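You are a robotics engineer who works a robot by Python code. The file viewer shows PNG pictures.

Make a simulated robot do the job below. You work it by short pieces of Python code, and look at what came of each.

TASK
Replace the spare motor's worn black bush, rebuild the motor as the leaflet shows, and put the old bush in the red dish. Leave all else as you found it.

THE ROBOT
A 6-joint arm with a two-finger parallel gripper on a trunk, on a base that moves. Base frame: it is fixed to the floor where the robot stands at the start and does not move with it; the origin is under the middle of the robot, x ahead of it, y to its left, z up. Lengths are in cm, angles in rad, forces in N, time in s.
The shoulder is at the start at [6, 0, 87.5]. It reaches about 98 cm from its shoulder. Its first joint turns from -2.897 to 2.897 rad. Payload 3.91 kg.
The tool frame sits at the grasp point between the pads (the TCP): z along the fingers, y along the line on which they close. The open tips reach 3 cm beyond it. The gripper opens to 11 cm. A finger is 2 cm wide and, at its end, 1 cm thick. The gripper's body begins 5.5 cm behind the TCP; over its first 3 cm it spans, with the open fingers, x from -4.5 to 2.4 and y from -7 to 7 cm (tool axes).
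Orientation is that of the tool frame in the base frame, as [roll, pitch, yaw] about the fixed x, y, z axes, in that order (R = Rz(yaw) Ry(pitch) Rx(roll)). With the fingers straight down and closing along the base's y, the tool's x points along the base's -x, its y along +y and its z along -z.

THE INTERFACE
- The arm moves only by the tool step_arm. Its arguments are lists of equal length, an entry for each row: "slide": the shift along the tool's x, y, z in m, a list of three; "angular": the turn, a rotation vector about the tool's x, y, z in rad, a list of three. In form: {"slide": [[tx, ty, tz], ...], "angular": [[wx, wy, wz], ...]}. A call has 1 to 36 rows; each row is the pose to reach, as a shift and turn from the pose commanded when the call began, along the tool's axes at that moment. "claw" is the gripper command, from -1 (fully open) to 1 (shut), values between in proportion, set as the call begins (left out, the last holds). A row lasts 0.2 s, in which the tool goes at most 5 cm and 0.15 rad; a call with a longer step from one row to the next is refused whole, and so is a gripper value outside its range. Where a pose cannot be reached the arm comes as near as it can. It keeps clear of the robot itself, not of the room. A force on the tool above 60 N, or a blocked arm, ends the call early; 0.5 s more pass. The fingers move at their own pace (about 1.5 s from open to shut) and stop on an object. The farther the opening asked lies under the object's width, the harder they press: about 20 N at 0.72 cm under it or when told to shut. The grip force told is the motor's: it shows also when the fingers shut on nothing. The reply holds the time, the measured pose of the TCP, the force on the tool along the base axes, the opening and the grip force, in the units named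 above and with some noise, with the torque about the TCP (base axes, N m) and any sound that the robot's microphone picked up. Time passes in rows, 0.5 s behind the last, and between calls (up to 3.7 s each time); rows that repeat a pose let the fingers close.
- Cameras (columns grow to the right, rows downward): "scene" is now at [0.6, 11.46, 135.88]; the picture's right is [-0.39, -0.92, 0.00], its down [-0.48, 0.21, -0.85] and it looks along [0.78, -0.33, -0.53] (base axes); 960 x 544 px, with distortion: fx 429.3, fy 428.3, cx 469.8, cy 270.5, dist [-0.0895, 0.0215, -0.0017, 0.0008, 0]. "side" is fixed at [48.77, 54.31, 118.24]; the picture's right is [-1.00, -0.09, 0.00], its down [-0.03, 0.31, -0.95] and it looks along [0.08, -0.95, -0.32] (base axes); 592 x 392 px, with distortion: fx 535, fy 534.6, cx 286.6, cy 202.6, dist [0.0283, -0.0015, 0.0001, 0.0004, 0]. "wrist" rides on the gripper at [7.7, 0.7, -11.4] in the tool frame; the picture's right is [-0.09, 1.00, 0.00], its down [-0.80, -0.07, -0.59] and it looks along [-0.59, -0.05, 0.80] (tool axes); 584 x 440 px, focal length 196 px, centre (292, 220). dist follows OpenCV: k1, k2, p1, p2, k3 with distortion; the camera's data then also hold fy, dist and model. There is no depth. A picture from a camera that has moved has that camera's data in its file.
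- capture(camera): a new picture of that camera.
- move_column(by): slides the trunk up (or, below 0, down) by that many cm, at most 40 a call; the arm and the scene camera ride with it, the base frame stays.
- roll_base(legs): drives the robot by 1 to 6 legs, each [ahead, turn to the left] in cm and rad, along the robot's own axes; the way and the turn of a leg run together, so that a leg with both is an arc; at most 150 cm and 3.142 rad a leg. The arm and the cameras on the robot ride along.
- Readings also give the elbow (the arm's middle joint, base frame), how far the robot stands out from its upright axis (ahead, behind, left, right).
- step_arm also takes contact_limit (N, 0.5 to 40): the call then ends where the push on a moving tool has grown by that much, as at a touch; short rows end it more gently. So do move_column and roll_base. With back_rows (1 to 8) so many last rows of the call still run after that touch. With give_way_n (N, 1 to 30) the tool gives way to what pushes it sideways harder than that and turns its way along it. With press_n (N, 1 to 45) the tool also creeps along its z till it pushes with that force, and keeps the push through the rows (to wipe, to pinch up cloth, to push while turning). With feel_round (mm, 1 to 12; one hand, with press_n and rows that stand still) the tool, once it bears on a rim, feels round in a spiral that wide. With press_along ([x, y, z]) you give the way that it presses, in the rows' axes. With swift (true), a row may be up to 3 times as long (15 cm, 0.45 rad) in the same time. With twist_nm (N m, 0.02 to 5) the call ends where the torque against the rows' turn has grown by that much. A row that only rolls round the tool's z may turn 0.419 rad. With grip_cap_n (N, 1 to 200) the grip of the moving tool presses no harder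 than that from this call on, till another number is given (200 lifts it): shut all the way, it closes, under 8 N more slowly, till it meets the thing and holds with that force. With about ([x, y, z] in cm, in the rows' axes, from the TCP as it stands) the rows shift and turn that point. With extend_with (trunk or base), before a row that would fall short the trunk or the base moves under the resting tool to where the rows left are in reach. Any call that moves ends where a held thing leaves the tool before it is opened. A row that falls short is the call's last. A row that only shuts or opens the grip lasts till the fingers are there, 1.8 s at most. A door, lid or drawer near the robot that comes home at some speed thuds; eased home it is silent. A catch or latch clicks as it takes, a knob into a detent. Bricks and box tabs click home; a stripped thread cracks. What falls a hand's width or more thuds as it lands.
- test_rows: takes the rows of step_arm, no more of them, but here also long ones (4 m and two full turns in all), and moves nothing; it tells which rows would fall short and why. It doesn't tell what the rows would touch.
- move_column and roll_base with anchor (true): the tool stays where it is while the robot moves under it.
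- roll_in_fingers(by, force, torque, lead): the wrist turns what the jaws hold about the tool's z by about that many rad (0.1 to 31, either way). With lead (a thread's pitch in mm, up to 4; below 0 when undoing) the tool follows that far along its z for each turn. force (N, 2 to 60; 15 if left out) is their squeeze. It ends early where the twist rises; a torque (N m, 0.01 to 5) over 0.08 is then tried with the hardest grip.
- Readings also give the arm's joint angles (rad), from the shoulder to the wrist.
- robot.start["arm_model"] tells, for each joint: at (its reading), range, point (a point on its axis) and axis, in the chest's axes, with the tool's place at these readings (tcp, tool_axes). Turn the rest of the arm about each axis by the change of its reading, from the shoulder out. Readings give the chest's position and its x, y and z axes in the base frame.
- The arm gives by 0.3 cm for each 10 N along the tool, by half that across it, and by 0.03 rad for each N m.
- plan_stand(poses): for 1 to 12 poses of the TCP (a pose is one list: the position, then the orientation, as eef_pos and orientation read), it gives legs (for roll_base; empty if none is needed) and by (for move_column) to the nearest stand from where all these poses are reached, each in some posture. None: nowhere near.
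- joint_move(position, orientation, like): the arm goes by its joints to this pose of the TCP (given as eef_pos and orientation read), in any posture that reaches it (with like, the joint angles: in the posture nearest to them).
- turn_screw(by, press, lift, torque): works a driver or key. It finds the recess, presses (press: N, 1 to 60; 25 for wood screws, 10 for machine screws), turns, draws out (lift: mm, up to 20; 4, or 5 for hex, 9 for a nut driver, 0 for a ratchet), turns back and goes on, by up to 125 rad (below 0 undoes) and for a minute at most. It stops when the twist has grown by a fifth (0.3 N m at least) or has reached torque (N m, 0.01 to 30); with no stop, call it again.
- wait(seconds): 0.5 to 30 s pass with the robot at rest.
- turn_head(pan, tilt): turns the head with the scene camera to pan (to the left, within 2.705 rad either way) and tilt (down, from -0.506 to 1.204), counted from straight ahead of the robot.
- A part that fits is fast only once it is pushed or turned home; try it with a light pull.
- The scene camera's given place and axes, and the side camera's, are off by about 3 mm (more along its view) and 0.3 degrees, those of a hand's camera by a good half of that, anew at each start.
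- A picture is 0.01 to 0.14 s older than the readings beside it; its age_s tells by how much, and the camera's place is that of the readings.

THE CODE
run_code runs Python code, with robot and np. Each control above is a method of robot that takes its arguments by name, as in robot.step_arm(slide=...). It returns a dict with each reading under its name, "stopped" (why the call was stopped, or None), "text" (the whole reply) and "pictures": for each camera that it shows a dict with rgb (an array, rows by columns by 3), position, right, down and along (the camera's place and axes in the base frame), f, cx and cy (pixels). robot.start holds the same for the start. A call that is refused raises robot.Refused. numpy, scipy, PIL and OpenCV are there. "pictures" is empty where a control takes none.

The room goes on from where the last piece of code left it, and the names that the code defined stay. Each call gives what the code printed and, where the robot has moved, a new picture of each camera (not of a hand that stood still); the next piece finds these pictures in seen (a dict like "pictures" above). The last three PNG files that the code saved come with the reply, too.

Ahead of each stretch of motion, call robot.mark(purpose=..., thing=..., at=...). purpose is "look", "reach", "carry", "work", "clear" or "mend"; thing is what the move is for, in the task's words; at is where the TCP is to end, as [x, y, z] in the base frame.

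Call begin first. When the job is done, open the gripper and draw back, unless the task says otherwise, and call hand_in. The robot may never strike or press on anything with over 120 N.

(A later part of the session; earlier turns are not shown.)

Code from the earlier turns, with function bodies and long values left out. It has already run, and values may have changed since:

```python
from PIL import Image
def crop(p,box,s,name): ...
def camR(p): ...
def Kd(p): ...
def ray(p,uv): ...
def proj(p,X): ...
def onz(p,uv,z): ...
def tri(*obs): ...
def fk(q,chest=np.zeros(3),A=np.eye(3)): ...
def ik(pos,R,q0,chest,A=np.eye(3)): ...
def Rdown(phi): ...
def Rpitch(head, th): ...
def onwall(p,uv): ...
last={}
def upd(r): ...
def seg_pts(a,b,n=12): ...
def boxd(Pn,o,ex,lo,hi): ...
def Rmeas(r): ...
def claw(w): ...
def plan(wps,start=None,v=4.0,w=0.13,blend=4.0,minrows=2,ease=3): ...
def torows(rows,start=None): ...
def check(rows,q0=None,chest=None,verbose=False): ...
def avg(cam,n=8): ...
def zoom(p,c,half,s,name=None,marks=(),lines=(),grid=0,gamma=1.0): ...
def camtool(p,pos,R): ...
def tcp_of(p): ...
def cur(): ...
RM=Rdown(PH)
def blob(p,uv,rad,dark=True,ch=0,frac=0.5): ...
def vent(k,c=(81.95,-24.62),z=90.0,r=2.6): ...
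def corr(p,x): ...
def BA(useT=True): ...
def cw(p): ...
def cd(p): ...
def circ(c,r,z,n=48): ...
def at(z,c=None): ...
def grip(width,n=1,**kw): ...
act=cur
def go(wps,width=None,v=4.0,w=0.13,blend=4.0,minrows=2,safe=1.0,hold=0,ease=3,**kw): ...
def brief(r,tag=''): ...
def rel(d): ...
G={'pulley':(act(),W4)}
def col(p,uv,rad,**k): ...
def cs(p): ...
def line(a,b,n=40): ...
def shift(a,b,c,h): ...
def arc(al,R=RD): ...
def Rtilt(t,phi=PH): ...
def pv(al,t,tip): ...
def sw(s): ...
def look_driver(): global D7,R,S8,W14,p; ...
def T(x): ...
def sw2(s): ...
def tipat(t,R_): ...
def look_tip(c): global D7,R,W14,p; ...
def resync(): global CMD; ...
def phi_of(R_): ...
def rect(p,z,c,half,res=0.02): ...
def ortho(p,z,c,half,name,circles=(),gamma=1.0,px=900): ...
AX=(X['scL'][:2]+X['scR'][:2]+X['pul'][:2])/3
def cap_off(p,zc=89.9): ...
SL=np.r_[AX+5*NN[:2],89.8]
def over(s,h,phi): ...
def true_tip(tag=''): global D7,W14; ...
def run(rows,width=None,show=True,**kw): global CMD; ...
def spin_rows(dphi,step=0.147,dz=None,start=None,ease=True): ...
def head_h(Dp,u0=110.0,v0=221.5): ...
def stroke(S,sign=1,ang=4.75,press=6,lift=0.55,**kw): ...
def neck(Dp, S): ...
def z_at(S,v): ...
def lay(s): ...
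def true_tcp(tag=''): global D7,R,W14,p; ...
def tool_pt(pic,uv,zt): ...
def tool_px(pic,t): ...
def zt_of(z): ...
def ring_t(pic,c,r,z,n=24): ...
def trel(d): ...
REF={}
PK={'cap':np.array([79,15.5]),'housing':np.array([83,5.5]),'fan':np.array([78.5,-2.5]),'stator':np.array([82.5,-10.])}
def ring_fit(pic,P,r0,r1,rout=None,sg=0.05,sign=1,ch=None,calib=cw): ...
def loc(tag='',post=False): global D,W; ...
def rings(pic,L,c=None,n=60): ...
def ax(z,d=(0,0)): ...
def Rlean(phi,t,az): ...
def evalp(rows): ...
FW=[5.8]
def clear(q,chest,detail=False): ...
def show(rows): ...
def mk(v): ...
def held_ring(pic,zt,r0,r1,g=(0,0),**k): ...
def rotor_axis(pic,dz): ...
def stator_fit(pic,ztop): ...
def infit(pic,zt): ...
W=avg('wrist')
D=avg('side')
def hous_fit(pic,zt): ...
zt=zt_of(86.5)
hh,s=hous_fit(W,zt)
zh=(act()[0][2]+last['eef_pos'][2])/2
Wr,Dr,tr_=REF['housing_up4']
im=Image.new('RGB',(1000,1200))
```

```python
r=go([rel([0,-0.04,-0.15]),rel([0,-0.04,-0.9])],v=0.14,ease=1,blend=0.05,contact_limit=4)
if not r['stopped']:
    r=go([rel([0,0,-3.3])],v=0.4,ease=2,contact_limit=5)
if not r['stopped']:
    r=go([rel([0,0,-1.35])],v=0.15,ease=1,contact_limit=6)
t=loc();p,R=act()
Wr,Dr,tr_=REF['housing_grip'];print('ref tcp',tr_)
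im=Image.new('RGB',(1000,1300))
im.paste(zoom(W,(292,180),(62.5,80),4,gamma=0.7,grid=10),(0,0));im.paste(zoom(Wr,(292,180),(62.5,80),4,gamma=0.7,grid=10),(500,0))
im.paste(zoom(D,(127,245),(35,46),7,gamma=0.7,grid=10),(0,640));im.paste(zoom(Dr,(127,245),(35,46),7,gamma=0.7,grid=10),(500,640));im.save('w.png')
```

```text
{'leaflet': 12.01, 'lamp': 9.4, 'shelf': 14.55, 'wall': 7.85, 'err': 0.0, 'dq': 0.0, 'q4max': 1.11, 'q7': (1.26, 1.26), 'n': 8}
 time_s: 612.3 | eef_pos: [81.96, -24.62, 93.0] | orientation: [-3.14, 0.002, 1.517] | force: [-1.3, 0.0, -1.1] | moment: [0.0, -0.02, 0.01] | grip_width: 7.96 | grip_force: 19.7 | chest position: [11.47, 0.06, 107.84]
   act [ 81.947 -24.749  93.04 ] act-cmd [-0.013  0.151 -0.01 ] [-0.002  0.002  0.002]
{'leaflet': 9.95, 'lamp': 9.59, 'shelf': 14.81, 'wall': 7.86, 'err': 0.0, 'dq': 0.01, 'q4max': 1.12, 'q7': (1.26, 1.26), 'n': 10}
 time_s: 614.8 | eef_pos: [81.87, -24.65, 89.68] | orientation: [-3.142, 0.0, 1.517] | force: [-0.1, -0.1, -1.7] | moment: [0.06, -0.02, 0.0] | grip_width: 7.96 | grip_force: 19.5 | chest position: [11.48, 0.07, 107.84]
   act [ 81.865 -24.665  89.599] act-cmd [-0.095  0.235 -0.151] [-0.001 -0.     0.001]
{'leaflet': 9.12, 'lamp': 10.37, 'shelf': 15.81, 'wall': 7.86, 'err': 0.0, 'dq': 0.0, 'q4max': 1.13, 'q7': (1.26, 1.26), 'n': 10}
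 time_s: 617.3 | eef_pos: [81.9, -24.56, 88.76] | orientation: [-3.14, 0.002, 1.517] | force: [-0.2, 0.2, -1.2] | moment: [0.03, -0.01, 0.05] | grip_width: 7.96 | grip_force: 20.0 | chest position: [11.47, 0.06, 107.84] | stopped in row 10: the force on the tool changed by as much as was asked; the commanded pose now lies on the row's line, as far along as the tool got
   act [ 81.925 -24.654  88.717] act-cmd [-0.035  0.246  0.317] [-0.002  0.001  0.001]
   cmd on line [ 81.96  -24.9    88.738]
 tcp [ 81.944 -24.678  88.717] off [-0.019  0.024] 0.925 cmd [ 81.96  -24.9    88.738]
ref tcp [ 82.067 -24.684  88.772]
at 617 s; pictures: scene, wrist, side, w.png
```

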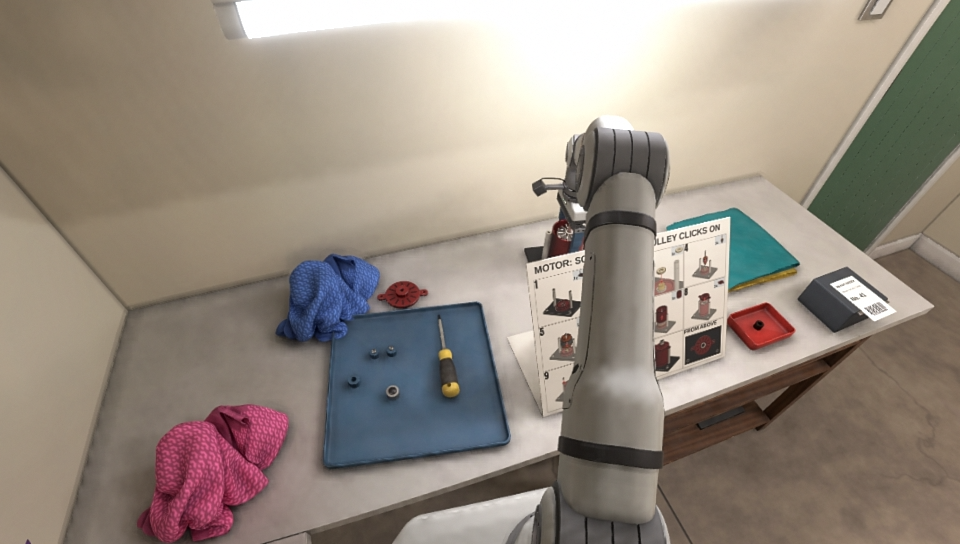

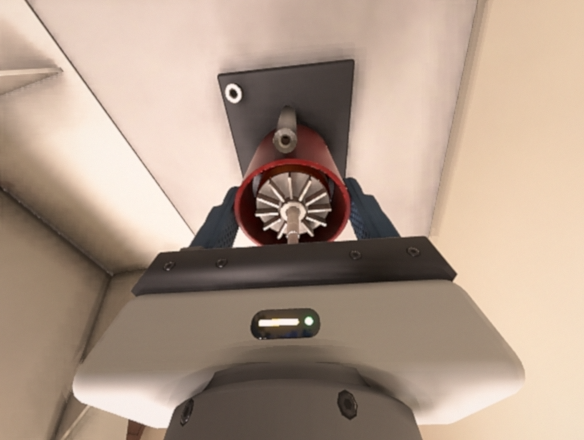

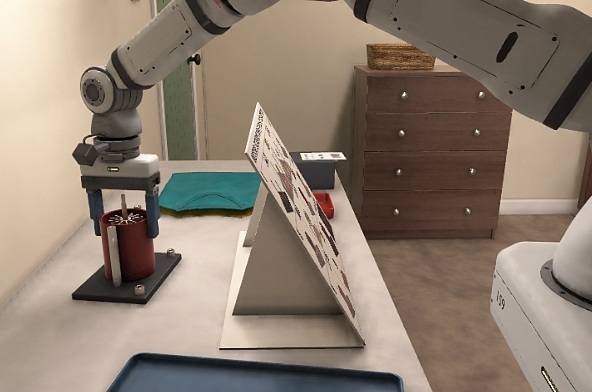

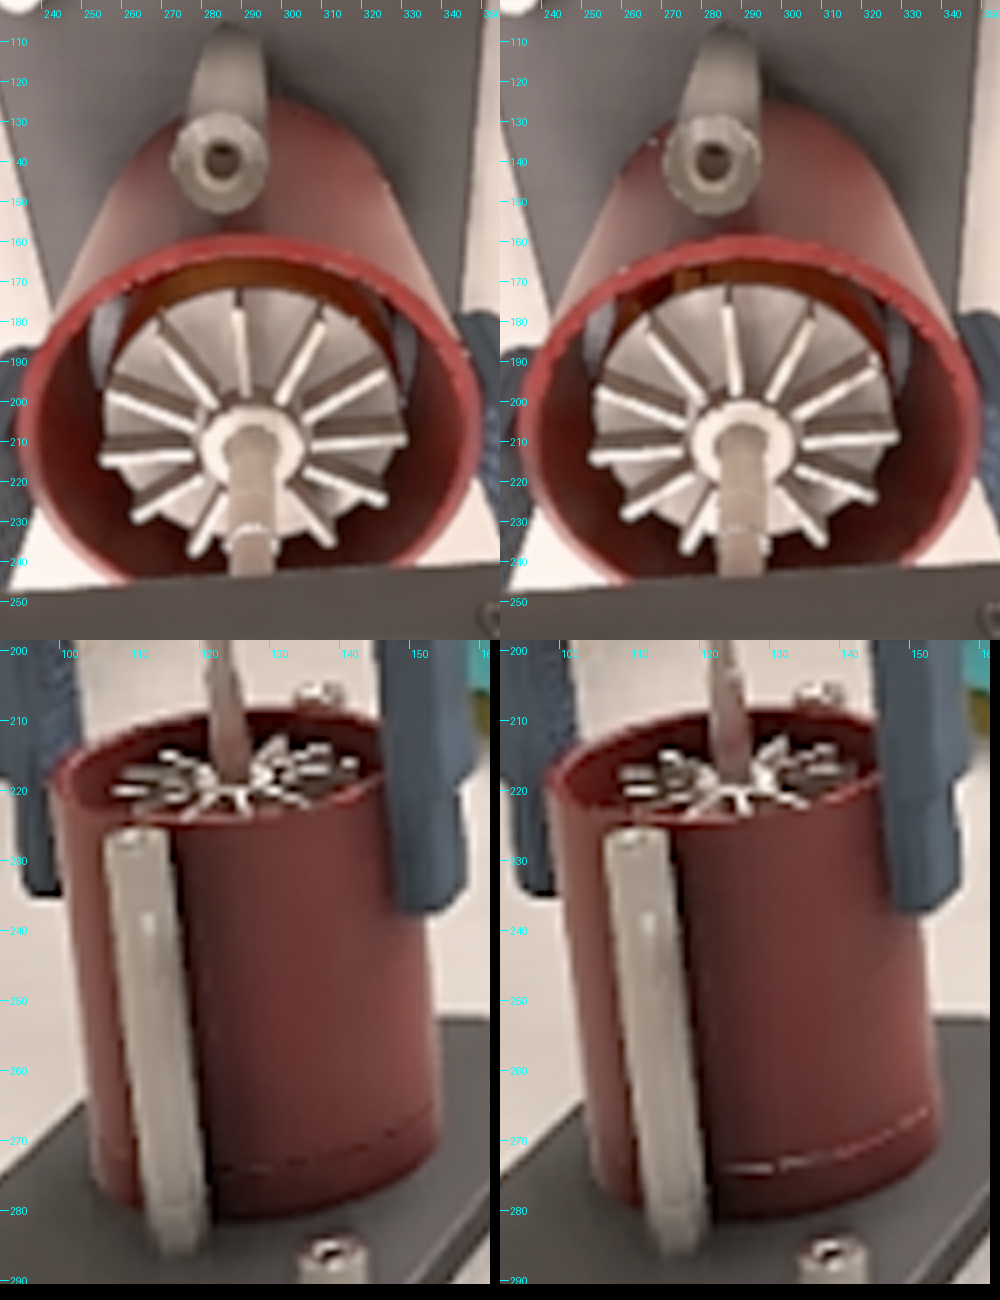

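```python
robot.mark(purpose='clear',thing='housing',at=[82.0,-24.6,94])
grip(9.1)
robot.mark(purpose='reach',thing='cap',at=[79,15.7,82.2])
r=go([rel([0,0,5.5]),(np.array([81.7,-10,94.5]),RM),(at(89,PK['cap']),RM),(at(84.6,PK['cap']),RM)],v=4,blend=3)
W=avg('wrist');D=avg('side');p,R=act()
def cap_fit(pic,zc,c):
    """vent fit; returns centre and yaw relative to the as-found cap"""
    global AX
    A0=AX
    try:
        AX=np.array(c,float);o,s=cap_off(pic,zc)
    finally: AX=A0
    return np.array(c[:2])+o[:2],o[2],s
cc,yw,s=cap_fit(W,79.05,(79.0,15.6));print(cc,yw,s,R.T@(np.r_[cc,79.05]-p))
zoom(W,(292,180),65,7,'w.png',grid=10)
im=Image.new('RGB',(1000,900))
im.paste(zoom(D,(127,237),(31,56),8,gamma=0.8,grid=10),(0,0));im.paste(zoom(REF['nocap'][1],(127,237),(31,56),8,gamma=0.8,grid=10),(500,0));im.save('d.png')
```

```text
time_s: 617.9 | eef_pos: [81.86, -24.6, 88.74] | orientation: [-3.14, 0.002, 1.517] | force: [-0.2, 0.9, 0.3] | mean force: [0.31, -0.22, -0.98] | moment: [0.02, 0.03, 0.0] | grip_width: 9.07 | grip_force: 0.0 | chest position: [11.46, 0.07, 107.84]
   at [ 81.754 -24.676  88.617]
{'leaflet': 9.93, 'lamp': 5.55, 'shelf': 10.36, 'wall': 6.35, 'err': 0.0, 'dq': 0.06, 'q4max': 1.44, 'q7': (1.26, 1.87), 'n': 16}
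 time_s: 621.5 | eef_pos: [78.99, 15.66, 84.61] | orientation: [-3.14, 0.002, 1.517] | force: [-0.1, -0.2, 1.1] | moment: [0.02, -0.01, 0.0] | grip_width: 9.07 | grip_force: 0.1 | chest position: [11.45, 0.07, 107.84]
   act [79.086 15.729 84.615] act-cmd [0.086 0.229 0.015] [-0.002  0.001  0.001]
[79.141 15.64 ] 0.0010520840209574515 -0.3 [-0.075  0.066  5.565]
w.png origin 227 115 scale 7
at 621 s; pictures: scene, wrist, side, w.png, d.png
```

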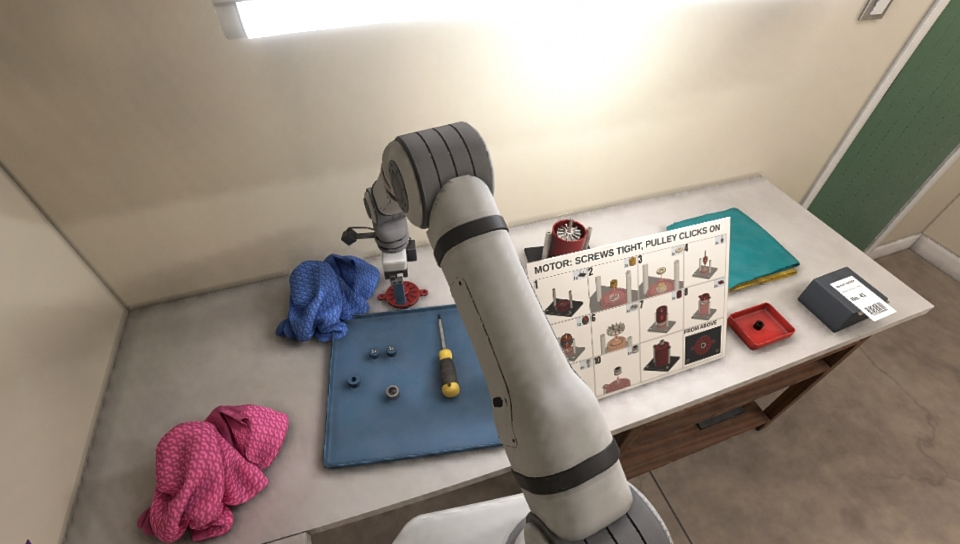

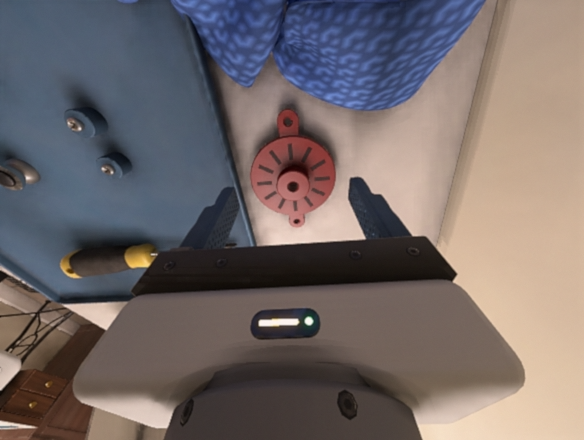

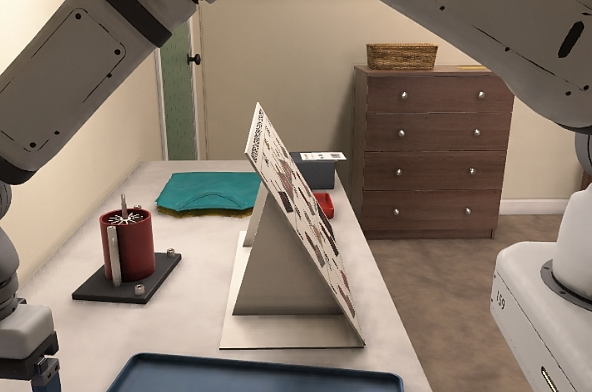

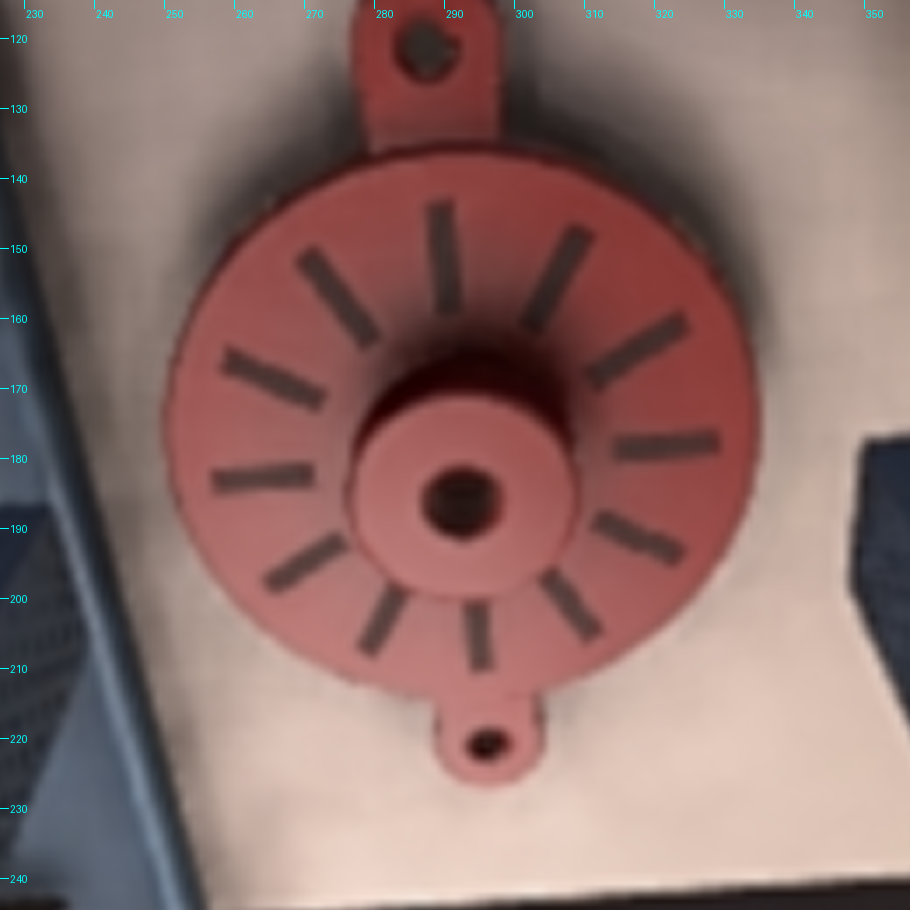

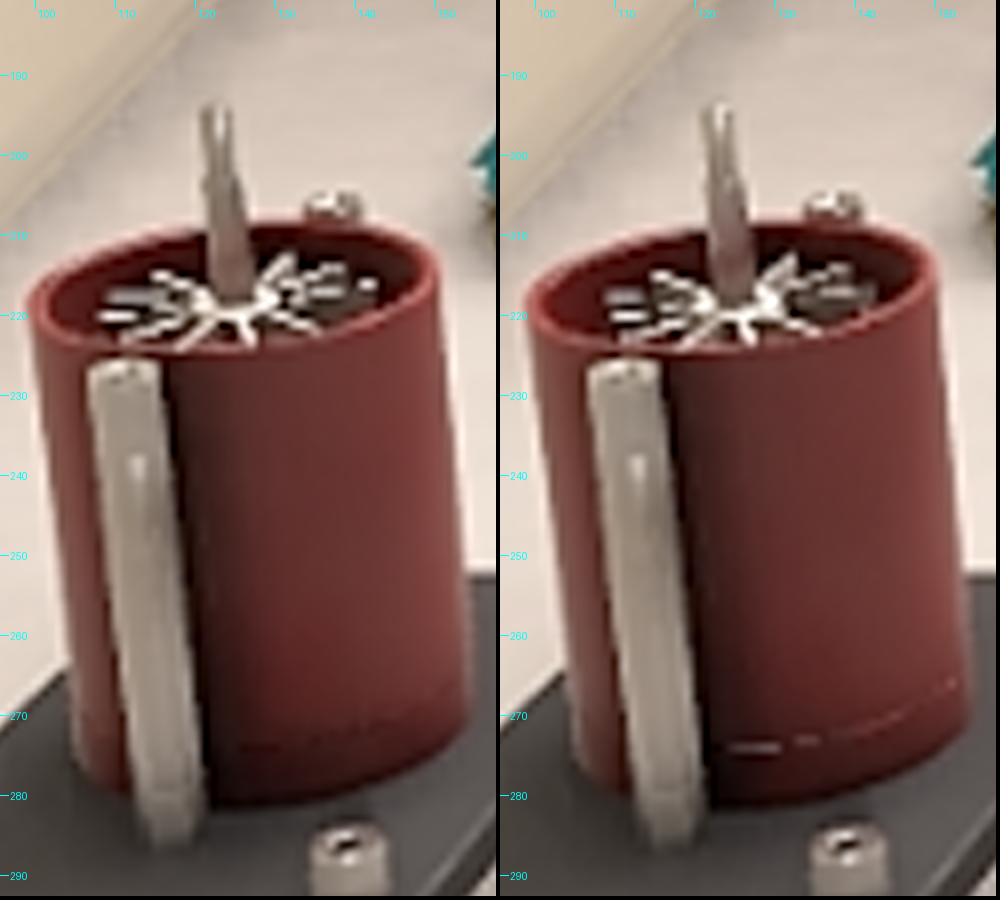

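```python
r=go([trel([-0.06,0.09,2.42])],v=0.33,ease=3,width=3.9,contact_limit=3)
assert not r['stopped']
r=grip(0)
zc=(act()[0][2]+last['eef_pos'][2])/2;print('grip z',zc)
FW[0]=2.5
robot.mark(purpose='carry',thing='cap',at=[82.0,-24.6,93.0])
r=go([rel([0,0,7]),(np.array([81.5,-12,98.5]),RM),ax(98.7,(0.1,1.0)),ax(97.6,(0.04,0.05))],v=4,blend=3)
t=loc();p,R=act()
def cap_in(pic,zt):
    p_,R_=tcp_of(pic);cc,yw,s=cap_fit(pic,p_[2]-zt,p_[:2]);return (R_.T@(np.r_[cc,p_[2]-zt]-p_))[:2],yw,s
print('cap in tool',cap_in(W,zc-79.05),'ref',cap_in(REF['capup'][0],3.04))
print('postL',ring_fit(W,np.r_[SL[:2],89.0],0,0.22,0.4,sign=-1))
Wr,Dr,_=REF['capup']
im=Image.new('RGB',(1000,1200))
im.paste(zoom(W,(292,175),(62.5,80),4,gamma=0.7,grid=10),(0,0));im.paste(zoom(Wr,(292,175),(62.5,80),4,gamma=0.7,grid=10),(500,0))
im.paste(zoom(D,(122,198),(31,35),8,gamma=0.8,grid=10),(0,640));im.paste(zoom(Dr,(122,198),(31,35),8,gamma=0.8,grid=10),(500,640));im.save('w.png')
```

```text
{'leaflet': 16.12, 'lamp': 7.22, 'shelf': 12.88, 'wall': 6.28, 'err': 0.0, 'dq': 0.01, 'q4max': 1.41, 'q7': (1.87, 1.87), 'n': 10}
 time_s: 624.6 | eef_pos: [79.09, 15.64, 82.15] | orientation: [-3.138, 0.004, 1.518] | force: [0.9, 0.1, -0.1] | moment: [0.03, -0.03, -0.02] | grip_width: 3.94 | grip_force: 0.0 | chest position: [11.46, 0.07, 107.84]
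   act [79.201 15.578 82.119] act-cmd [ 0.115  0.143 -0.061] [-0.001  0.002  0.001]
 time_s: 625.4 | eef_pos: [79.04, 15.65, 82.27] | orientation: [-3.139, 0.004, 1.518] | force: [-1.4, -0.1, 1.1] | mean force: [-0.37, -0.03, 0.91] | moment: [0.07, -0.03, 0.0] | grip_width: 2.94 | grip_force: 19.8 | chest position: [11.44, 0.07, 107.84]
   at [79.209 15.698 82.058]
grip z 82.16400932555067
{'leaflet': 12.34, 'lamp': 5.52, 'shelf': 10.04, 'wall': 6.28, 'err': 0.0, 'dq': 0.07, 'q4max': 1.44, 'q7': (1.26, 1.87), 'n': 15}
 time_s: 629.0 | eef_pos: [82.01, -24.67, 97.73] | orientation: [-3.138, 0.004, 1.518] | force: [0.6, -0.2, -1.1] | moment: [0.02, -0.01, -0.02] | grip_width: 2.94 | grip_force: 19.6 | chest position: [11.46, 0.07, 107.84]
   act [ 81.813 -24.734  97.709] act-cmd [-0.183  0.062  0.109] [-0.002  0.004  0.002]
 tcp [ 81.986 -24.703  97.709] off [-0.173 -0.031] 0.967 cmd [ 81.996 -24.796  97.6  ]
cap in tool (array([-0.029,  0.023]), np.float64(0.002842405310531355), np.float64(-0.206)) ref (array([-0.126,  0.021]), np.float64(0.0033027889979232823), np.float64(-0.197))
postL (array([-0.091, -0.046]), np.float64(0.617))
at 629 s; pictures: scene, wrist, side, w.png
```

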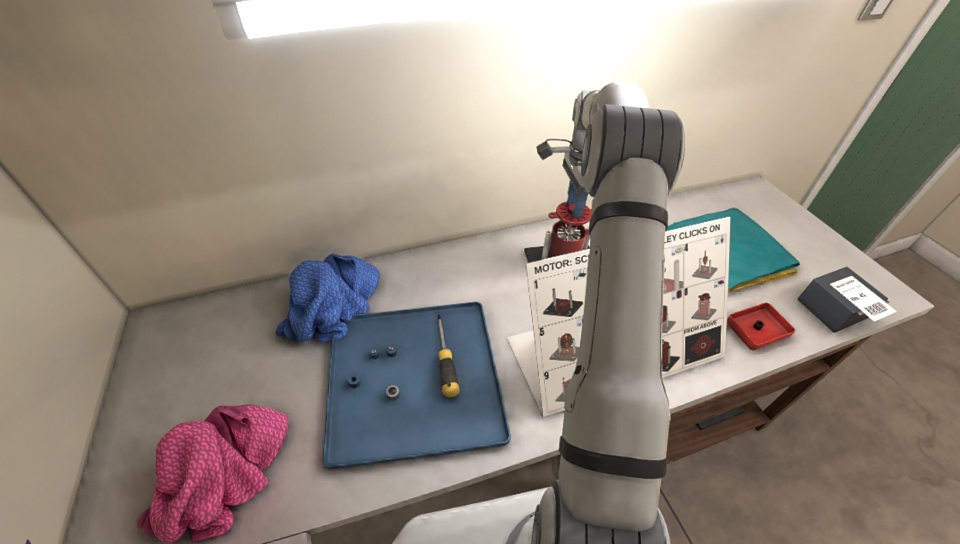

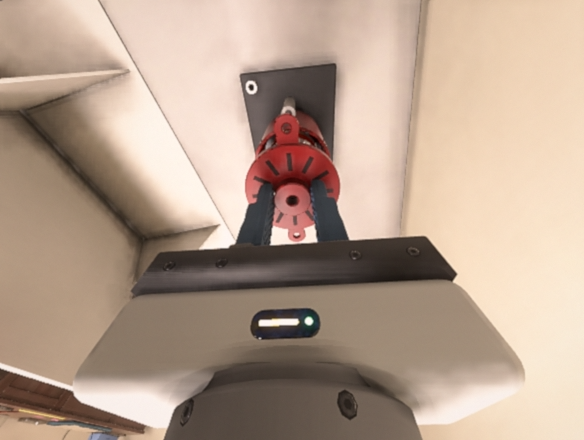

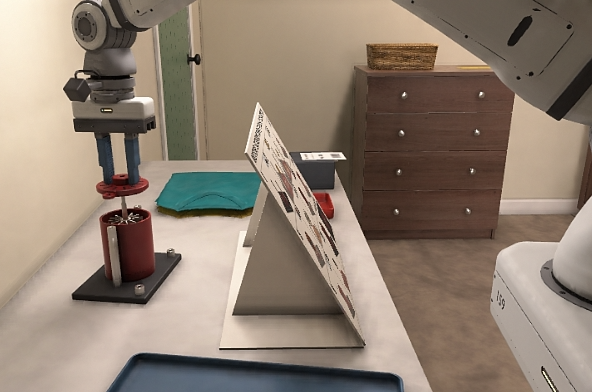

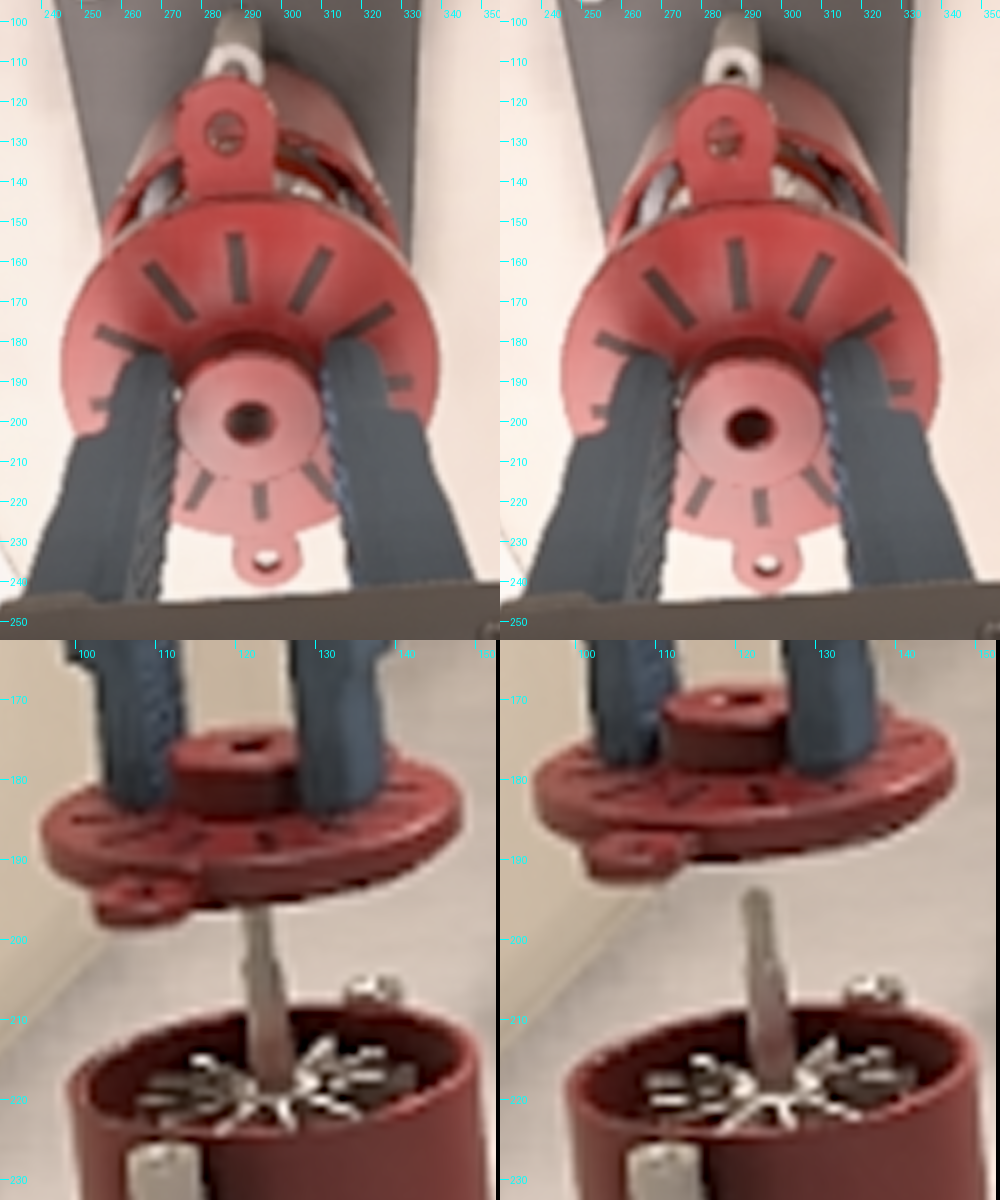

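```python
r=go([(np.array([81.97,-24.77,97.2]),RM),(np.array([81.97,-24.77,95.6]),RM)],v=0.25,ease=2,blend=0.1,contact_limit=2.5)
t=loc();p,R=act()
ci,yw,s=cap_in(W,zc-79.05);print('cap in tool',ci,yw,s,'cap true',(t+R@np.r_[ci,0])[:2])
zoom(W,(292,195),22,20,'w.png',grid=5,gamma=0.7,lines=[ring_t(W,ci,0.5,zc-80.0,20)])
```

```text
{'leaflet': 12.22, 'lamp': 8.88, 'shelf': 13.77, 'wall': 7.81, 'err': 0.0, 'dq': 0.0, 'q4max': 1.1, 'q7': (1.26, 1.26), 'n': 10}
 time_s: 631.4 | eef_pos: [81.93, -24.59, 95.68] | orientation: [-3.138, 0.004, 1.518] | force: [-0.4, 0.1, -1.2] | moment: [0.01, 0.02, -0.02] | grip_width: 2.94 | grip_force: 19.6 | chest position: [11.47, 0.06, 107.84]
   act [ 82.045 -24.563  95.611] act-cmd [0.075 0.207 0.011] [-0.001  0.002  0.   ]
 tcp [ 81.964 -24.6    95.611] off [0.08  0.037] 0.964 cmd [ 81.97 -24.77  95.6 ]
cap in tool [-0.031  0.022] 0.001348591957706305 -0.208 cap true [ 81.985 -24.632]
w.png origin 270 173 scale 20
at 631 s; pictures: scene, wrist, side, w.png
```

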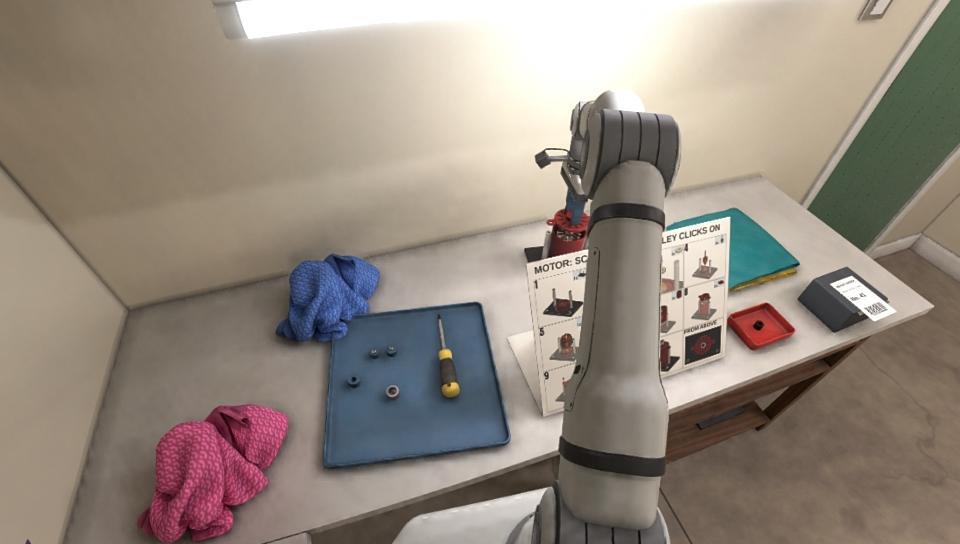

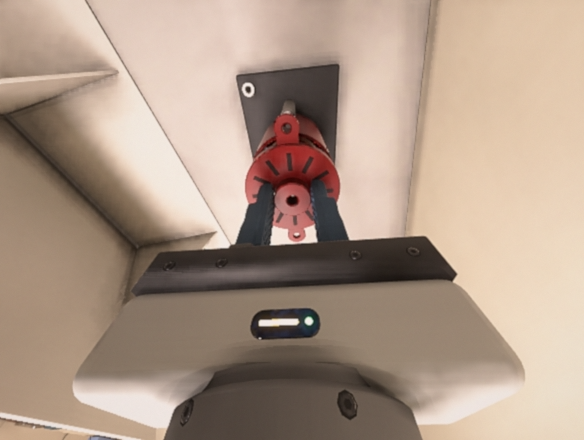

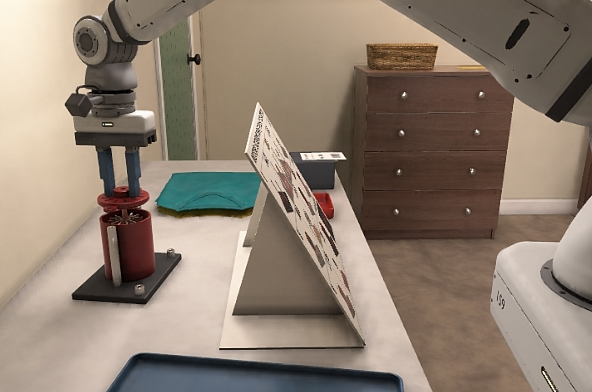

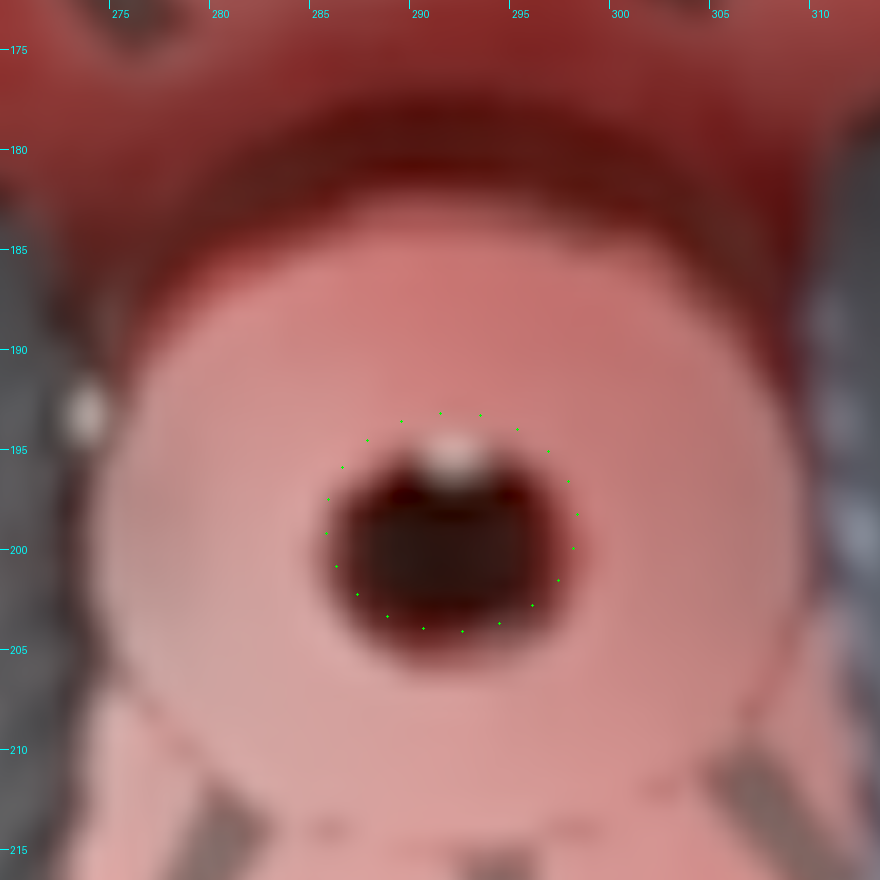

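```python
r=go([rel([0.01,0.02,-0.2]),rel([0.01,0.02,-2.9])],v=0.17,ease=2,blend=0.05,contact_limit=6)
t=loc();p,R=act()
ci,yw,s=cap_in(W,zc-79.05);print('cap in tool',ci,yw,s,'cap true',(t+R@np.r_[ci,0])[:2])
Wr,Dr,tr_=REF['capgrip'];print('ref',tr_)
im=Image.new('RGB',(1000,1200))
im.paste(zoom(W,(292,175),(62.5,80),4,gamma=0.7,grid=10),(0,0));im.paste(zoom(Wr,(292,175),(62.5,80),4,gamma=0.7,grid=10),(500,0))
im.paste(zoom(D,(124,212),(31,30),8,gamma=0.7,grid=10),(0,640));im.paste(zoom(Dr,(124,212),(31,30),8,gamma=0.7,grid=10),(500,640));im.save('w.png')
```

```text
{'leaflet': 11.82, 'lamp': 9.1, 'shelf': 14.13, 'wall': 7.82, 'err': 0.0, 'dq': 0.0, 'q4max': 1.12, 'q7': (1.26, 1.26), 'n': 19}
 time_s: 635.4 | eef_pos: [82.08, -24.5, 92.87] | orientation: [-3.139, 0.004, 1.518] | force: [-0.7, 0.8, 2.1] | moment: [-0.01, 0.01, -0.03] | grip_width: 2.94 | grip_force: 19.6 | chest position: [11.44, 0.07, 107.85]
   act [ 81.993 -24.761  92.998] act-cmd [ 0.013 -0.011  0.298] [-0.004  0.     0.001]
 tcp [ 82.046 -24.631  92.998] off [-0.053 -0.13 ] 0.956 cmd [ 81.98 -24.75  92.7 ]
cap in tool [-0.027  0.021] 0.0007080020000304864 -0.206 cap true [ 82.065 -24.659]
ref [ 81.994 -24.477  92.938]
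at 635 s; pictures: scene, wrist, side, w.png
```

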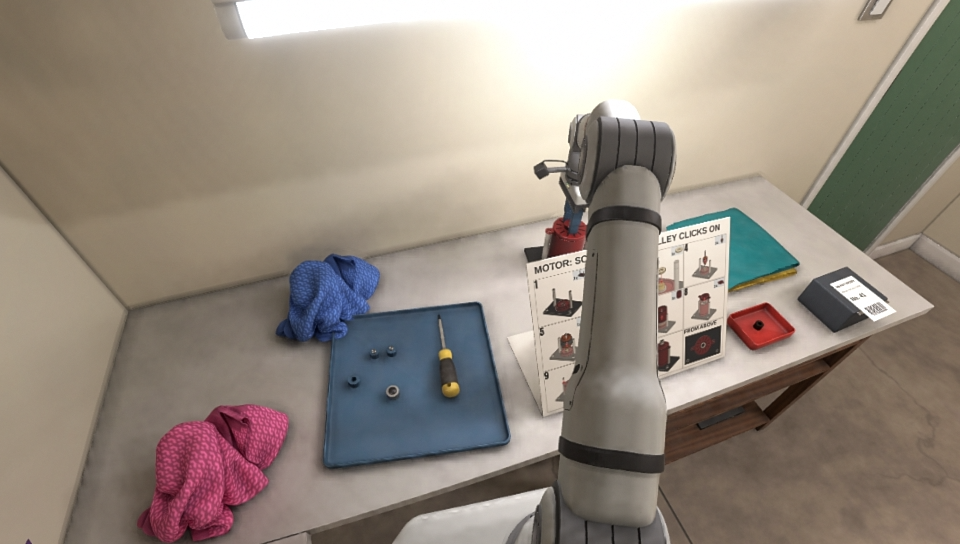

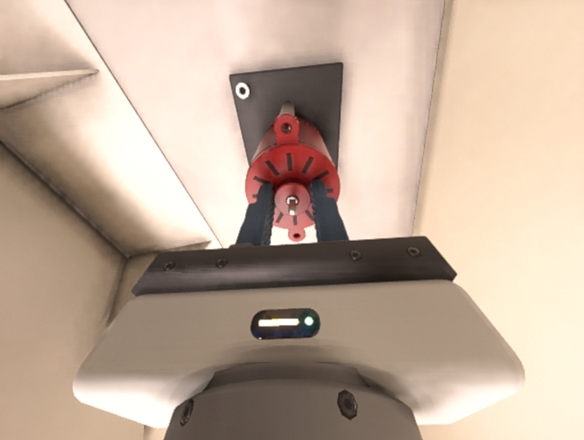

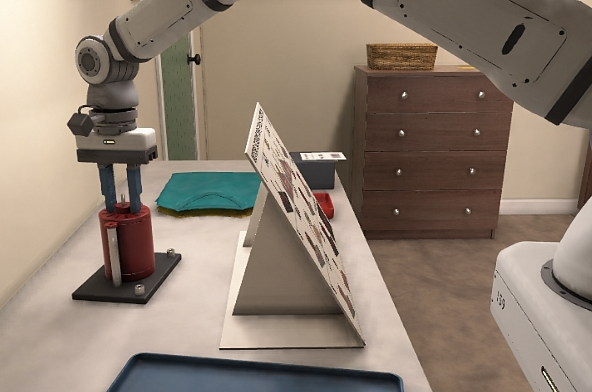

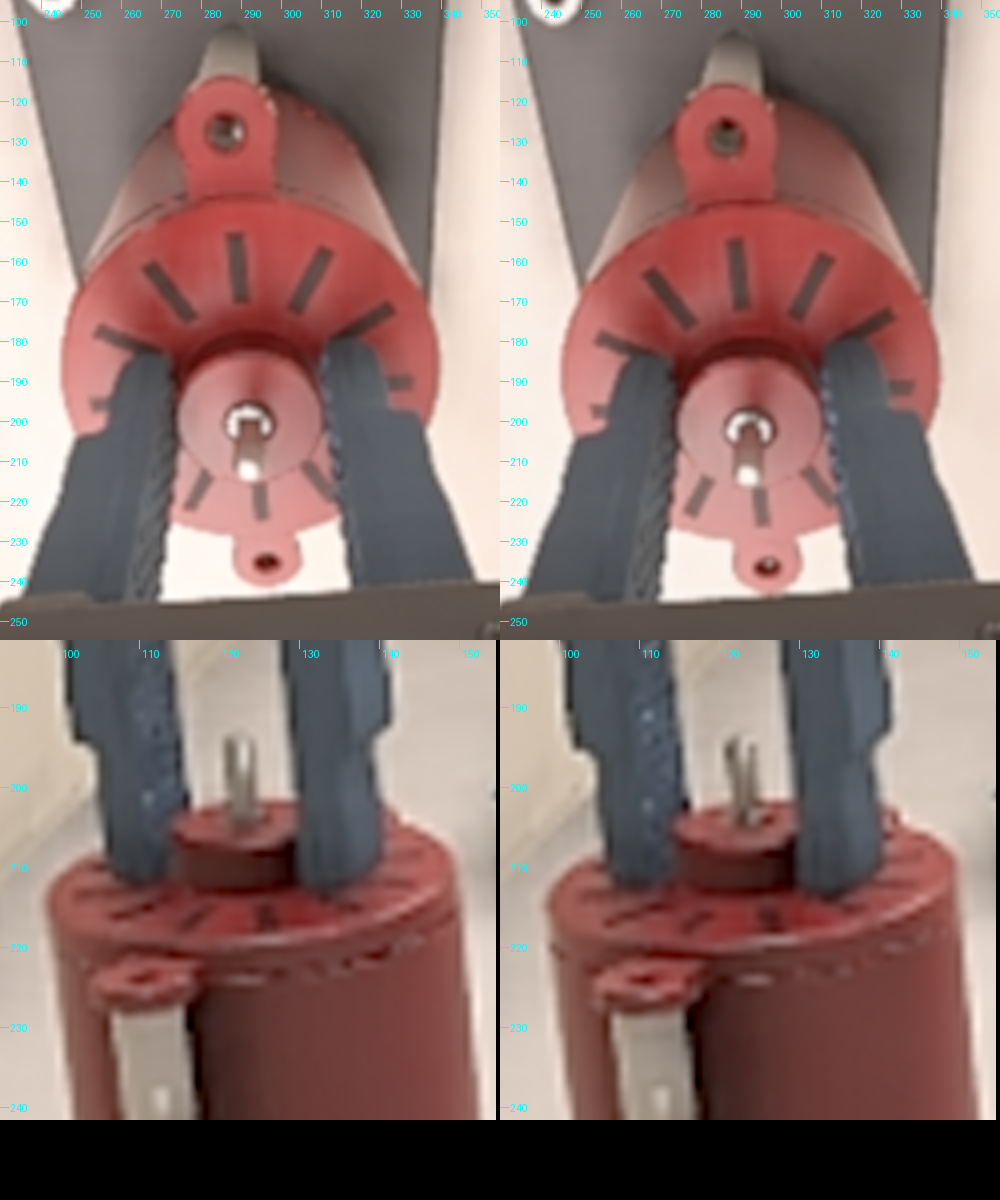

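```python
robot.mark(purpose='clear',thing='cap',at=[82.0,-24.6,97])
grip(3.9)
t=loc();o,s=cap_off(W);print('cap after release',AX+o[:2]-(act()[0]-t)[:2],o[2],s)
Dc=D
robot.mark(purpose='reach',thing='far screw',at=[63.65,22.4,82.9])
H2=np.array([63.62,22.13])
r=go([rel([0,0,4.5]),(np.array([80,-9,97.5]),RM),(np.array([69,12,92.]),RM),(at(87,H2),RM),(at(84.8,H2),RM)],v=4,blend=3)
W=avg('wrist');D=avg('side');p,R=act()
zoom(W,(292,195),30,15,'w.png',grid=5,gamma=0.8)
im=Image.new('RGB',(1000,500))
im.paste(zoom(Dc,(124,212),(31,30),8,gamma=0.7,grid=10),(0,0));im.paste(zoom(REF['capgrip'][1],(124,212),(31,30),8,gamma=0.7,grid=10),(500,0));im.save('d.png')
```

```text
time_s: 636.2 | eef_pos: [82.0, -24.5, 92.96] | orientation: [3.141, 0.003, 1.517] | force: [-1.6, -0.1, 3.6] | mean force: [-0.53, -0.14, 3.32] | moment: [0.03, -0.06, 0.03] | grip_width: 3.9 | grip_force: 0.0 | chest position: [11.41, -0.02, 107.91]
   at [ 82.025 -24.634  92.968]
 tcp [ 82.066 -24.652  92.968] off [-0.041  0.018] 0.953 cmd [ 81.98 -24.75  92.7 ]
cap after release [ 82.109 -24.707] 0.0020500023564012666 -0.221
{'leaflet': 8.81, 'lamp': 6.12, 'shelf': 9.91, 'wall': 7.82, 'err': 0.0, 'dq': 0.09, 'q4max': 1.89, 'q7': (1.26, 2.07), 'n': 18}
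 time_s: 640.3 | eef_pos: [63.72, 22.27, 84.98] | orientation: [-3.14, 0.003, 1.517] | force: [-1.2, 0.4, 0.3] | moment: [0.01, -0.01, 0.01] | grip_width: 3.96 | grip_force: 0.0 | chest position: [11.44, -0.03, 107.91]
   act [63.669 22.271 85.018] act-cmd [0.049 0.141 0.218] [-0.003  0.003  0.002]
w.png origin 262 165 scale 15
at 640 s; pictures: scene, wrist, side, w.png, d.png
```

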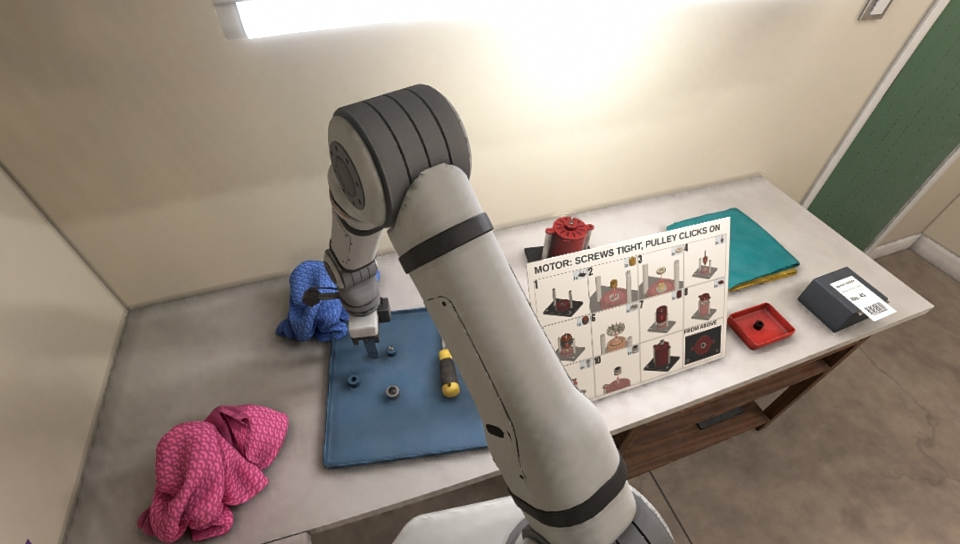

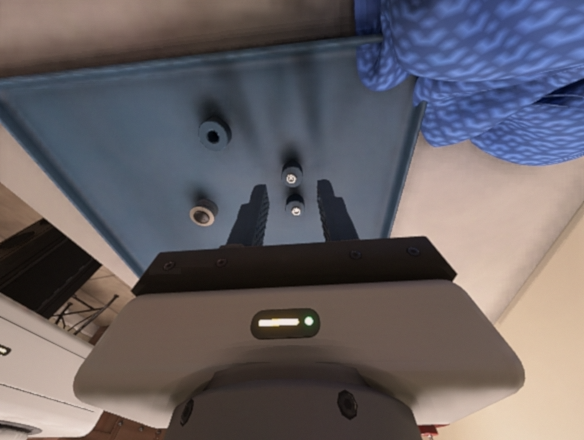

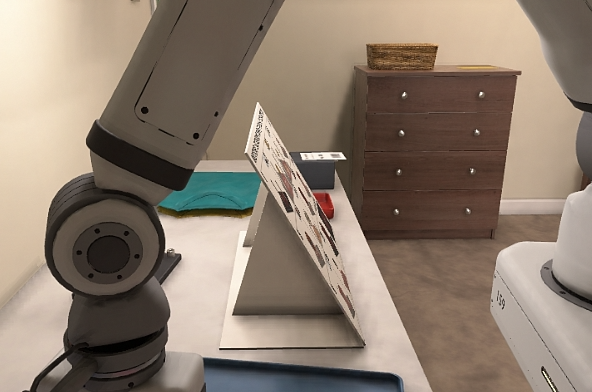

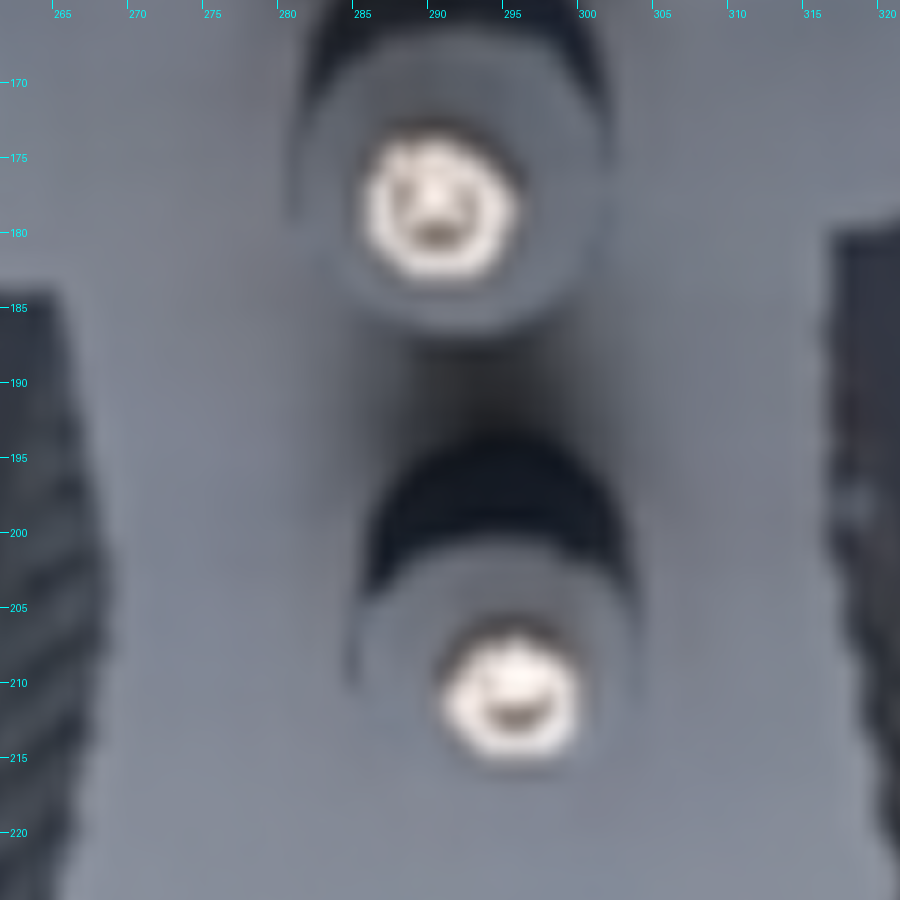

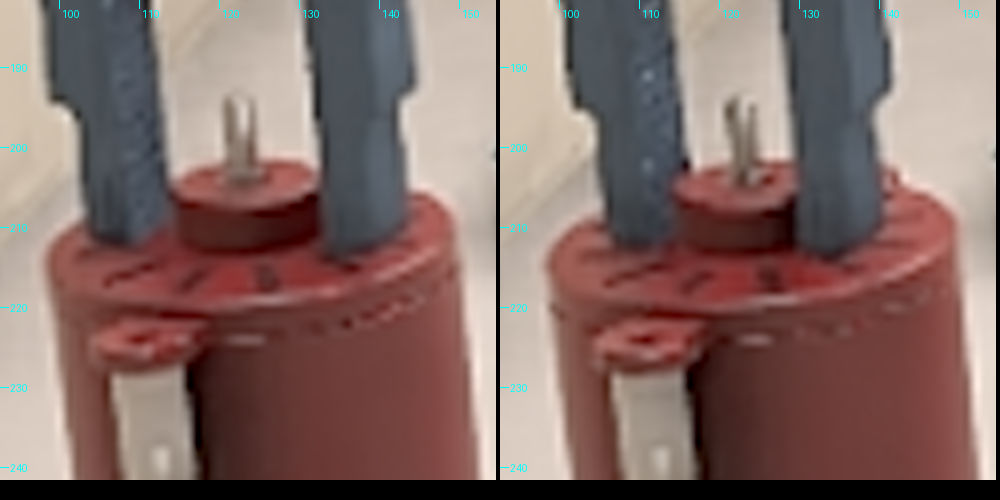

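```python
Wa=G['newbush'][1];Wb=G['cap_park'][1];Wh=W
im=Image.new('RGB',(1200,1000))
im.paste(zoom(Wa,(520,197),(50,35),6,gamma=0.7,grid=10),(0,0));im.paste(zoom(Wb,(68,155),(50,45),6,gamma=0.7,grid=10),(600,0))
im.paste(zoom(Wb,(50,133),(25,19),12,gamma=0.7,grid=5),(0,540));im.paste(zoom(Wb,(88,180),(25,19),12,gamma=0.7,grid=5),(600,540));im.save('w.png')
```

```text
at 640 s; pictures: w.png
```

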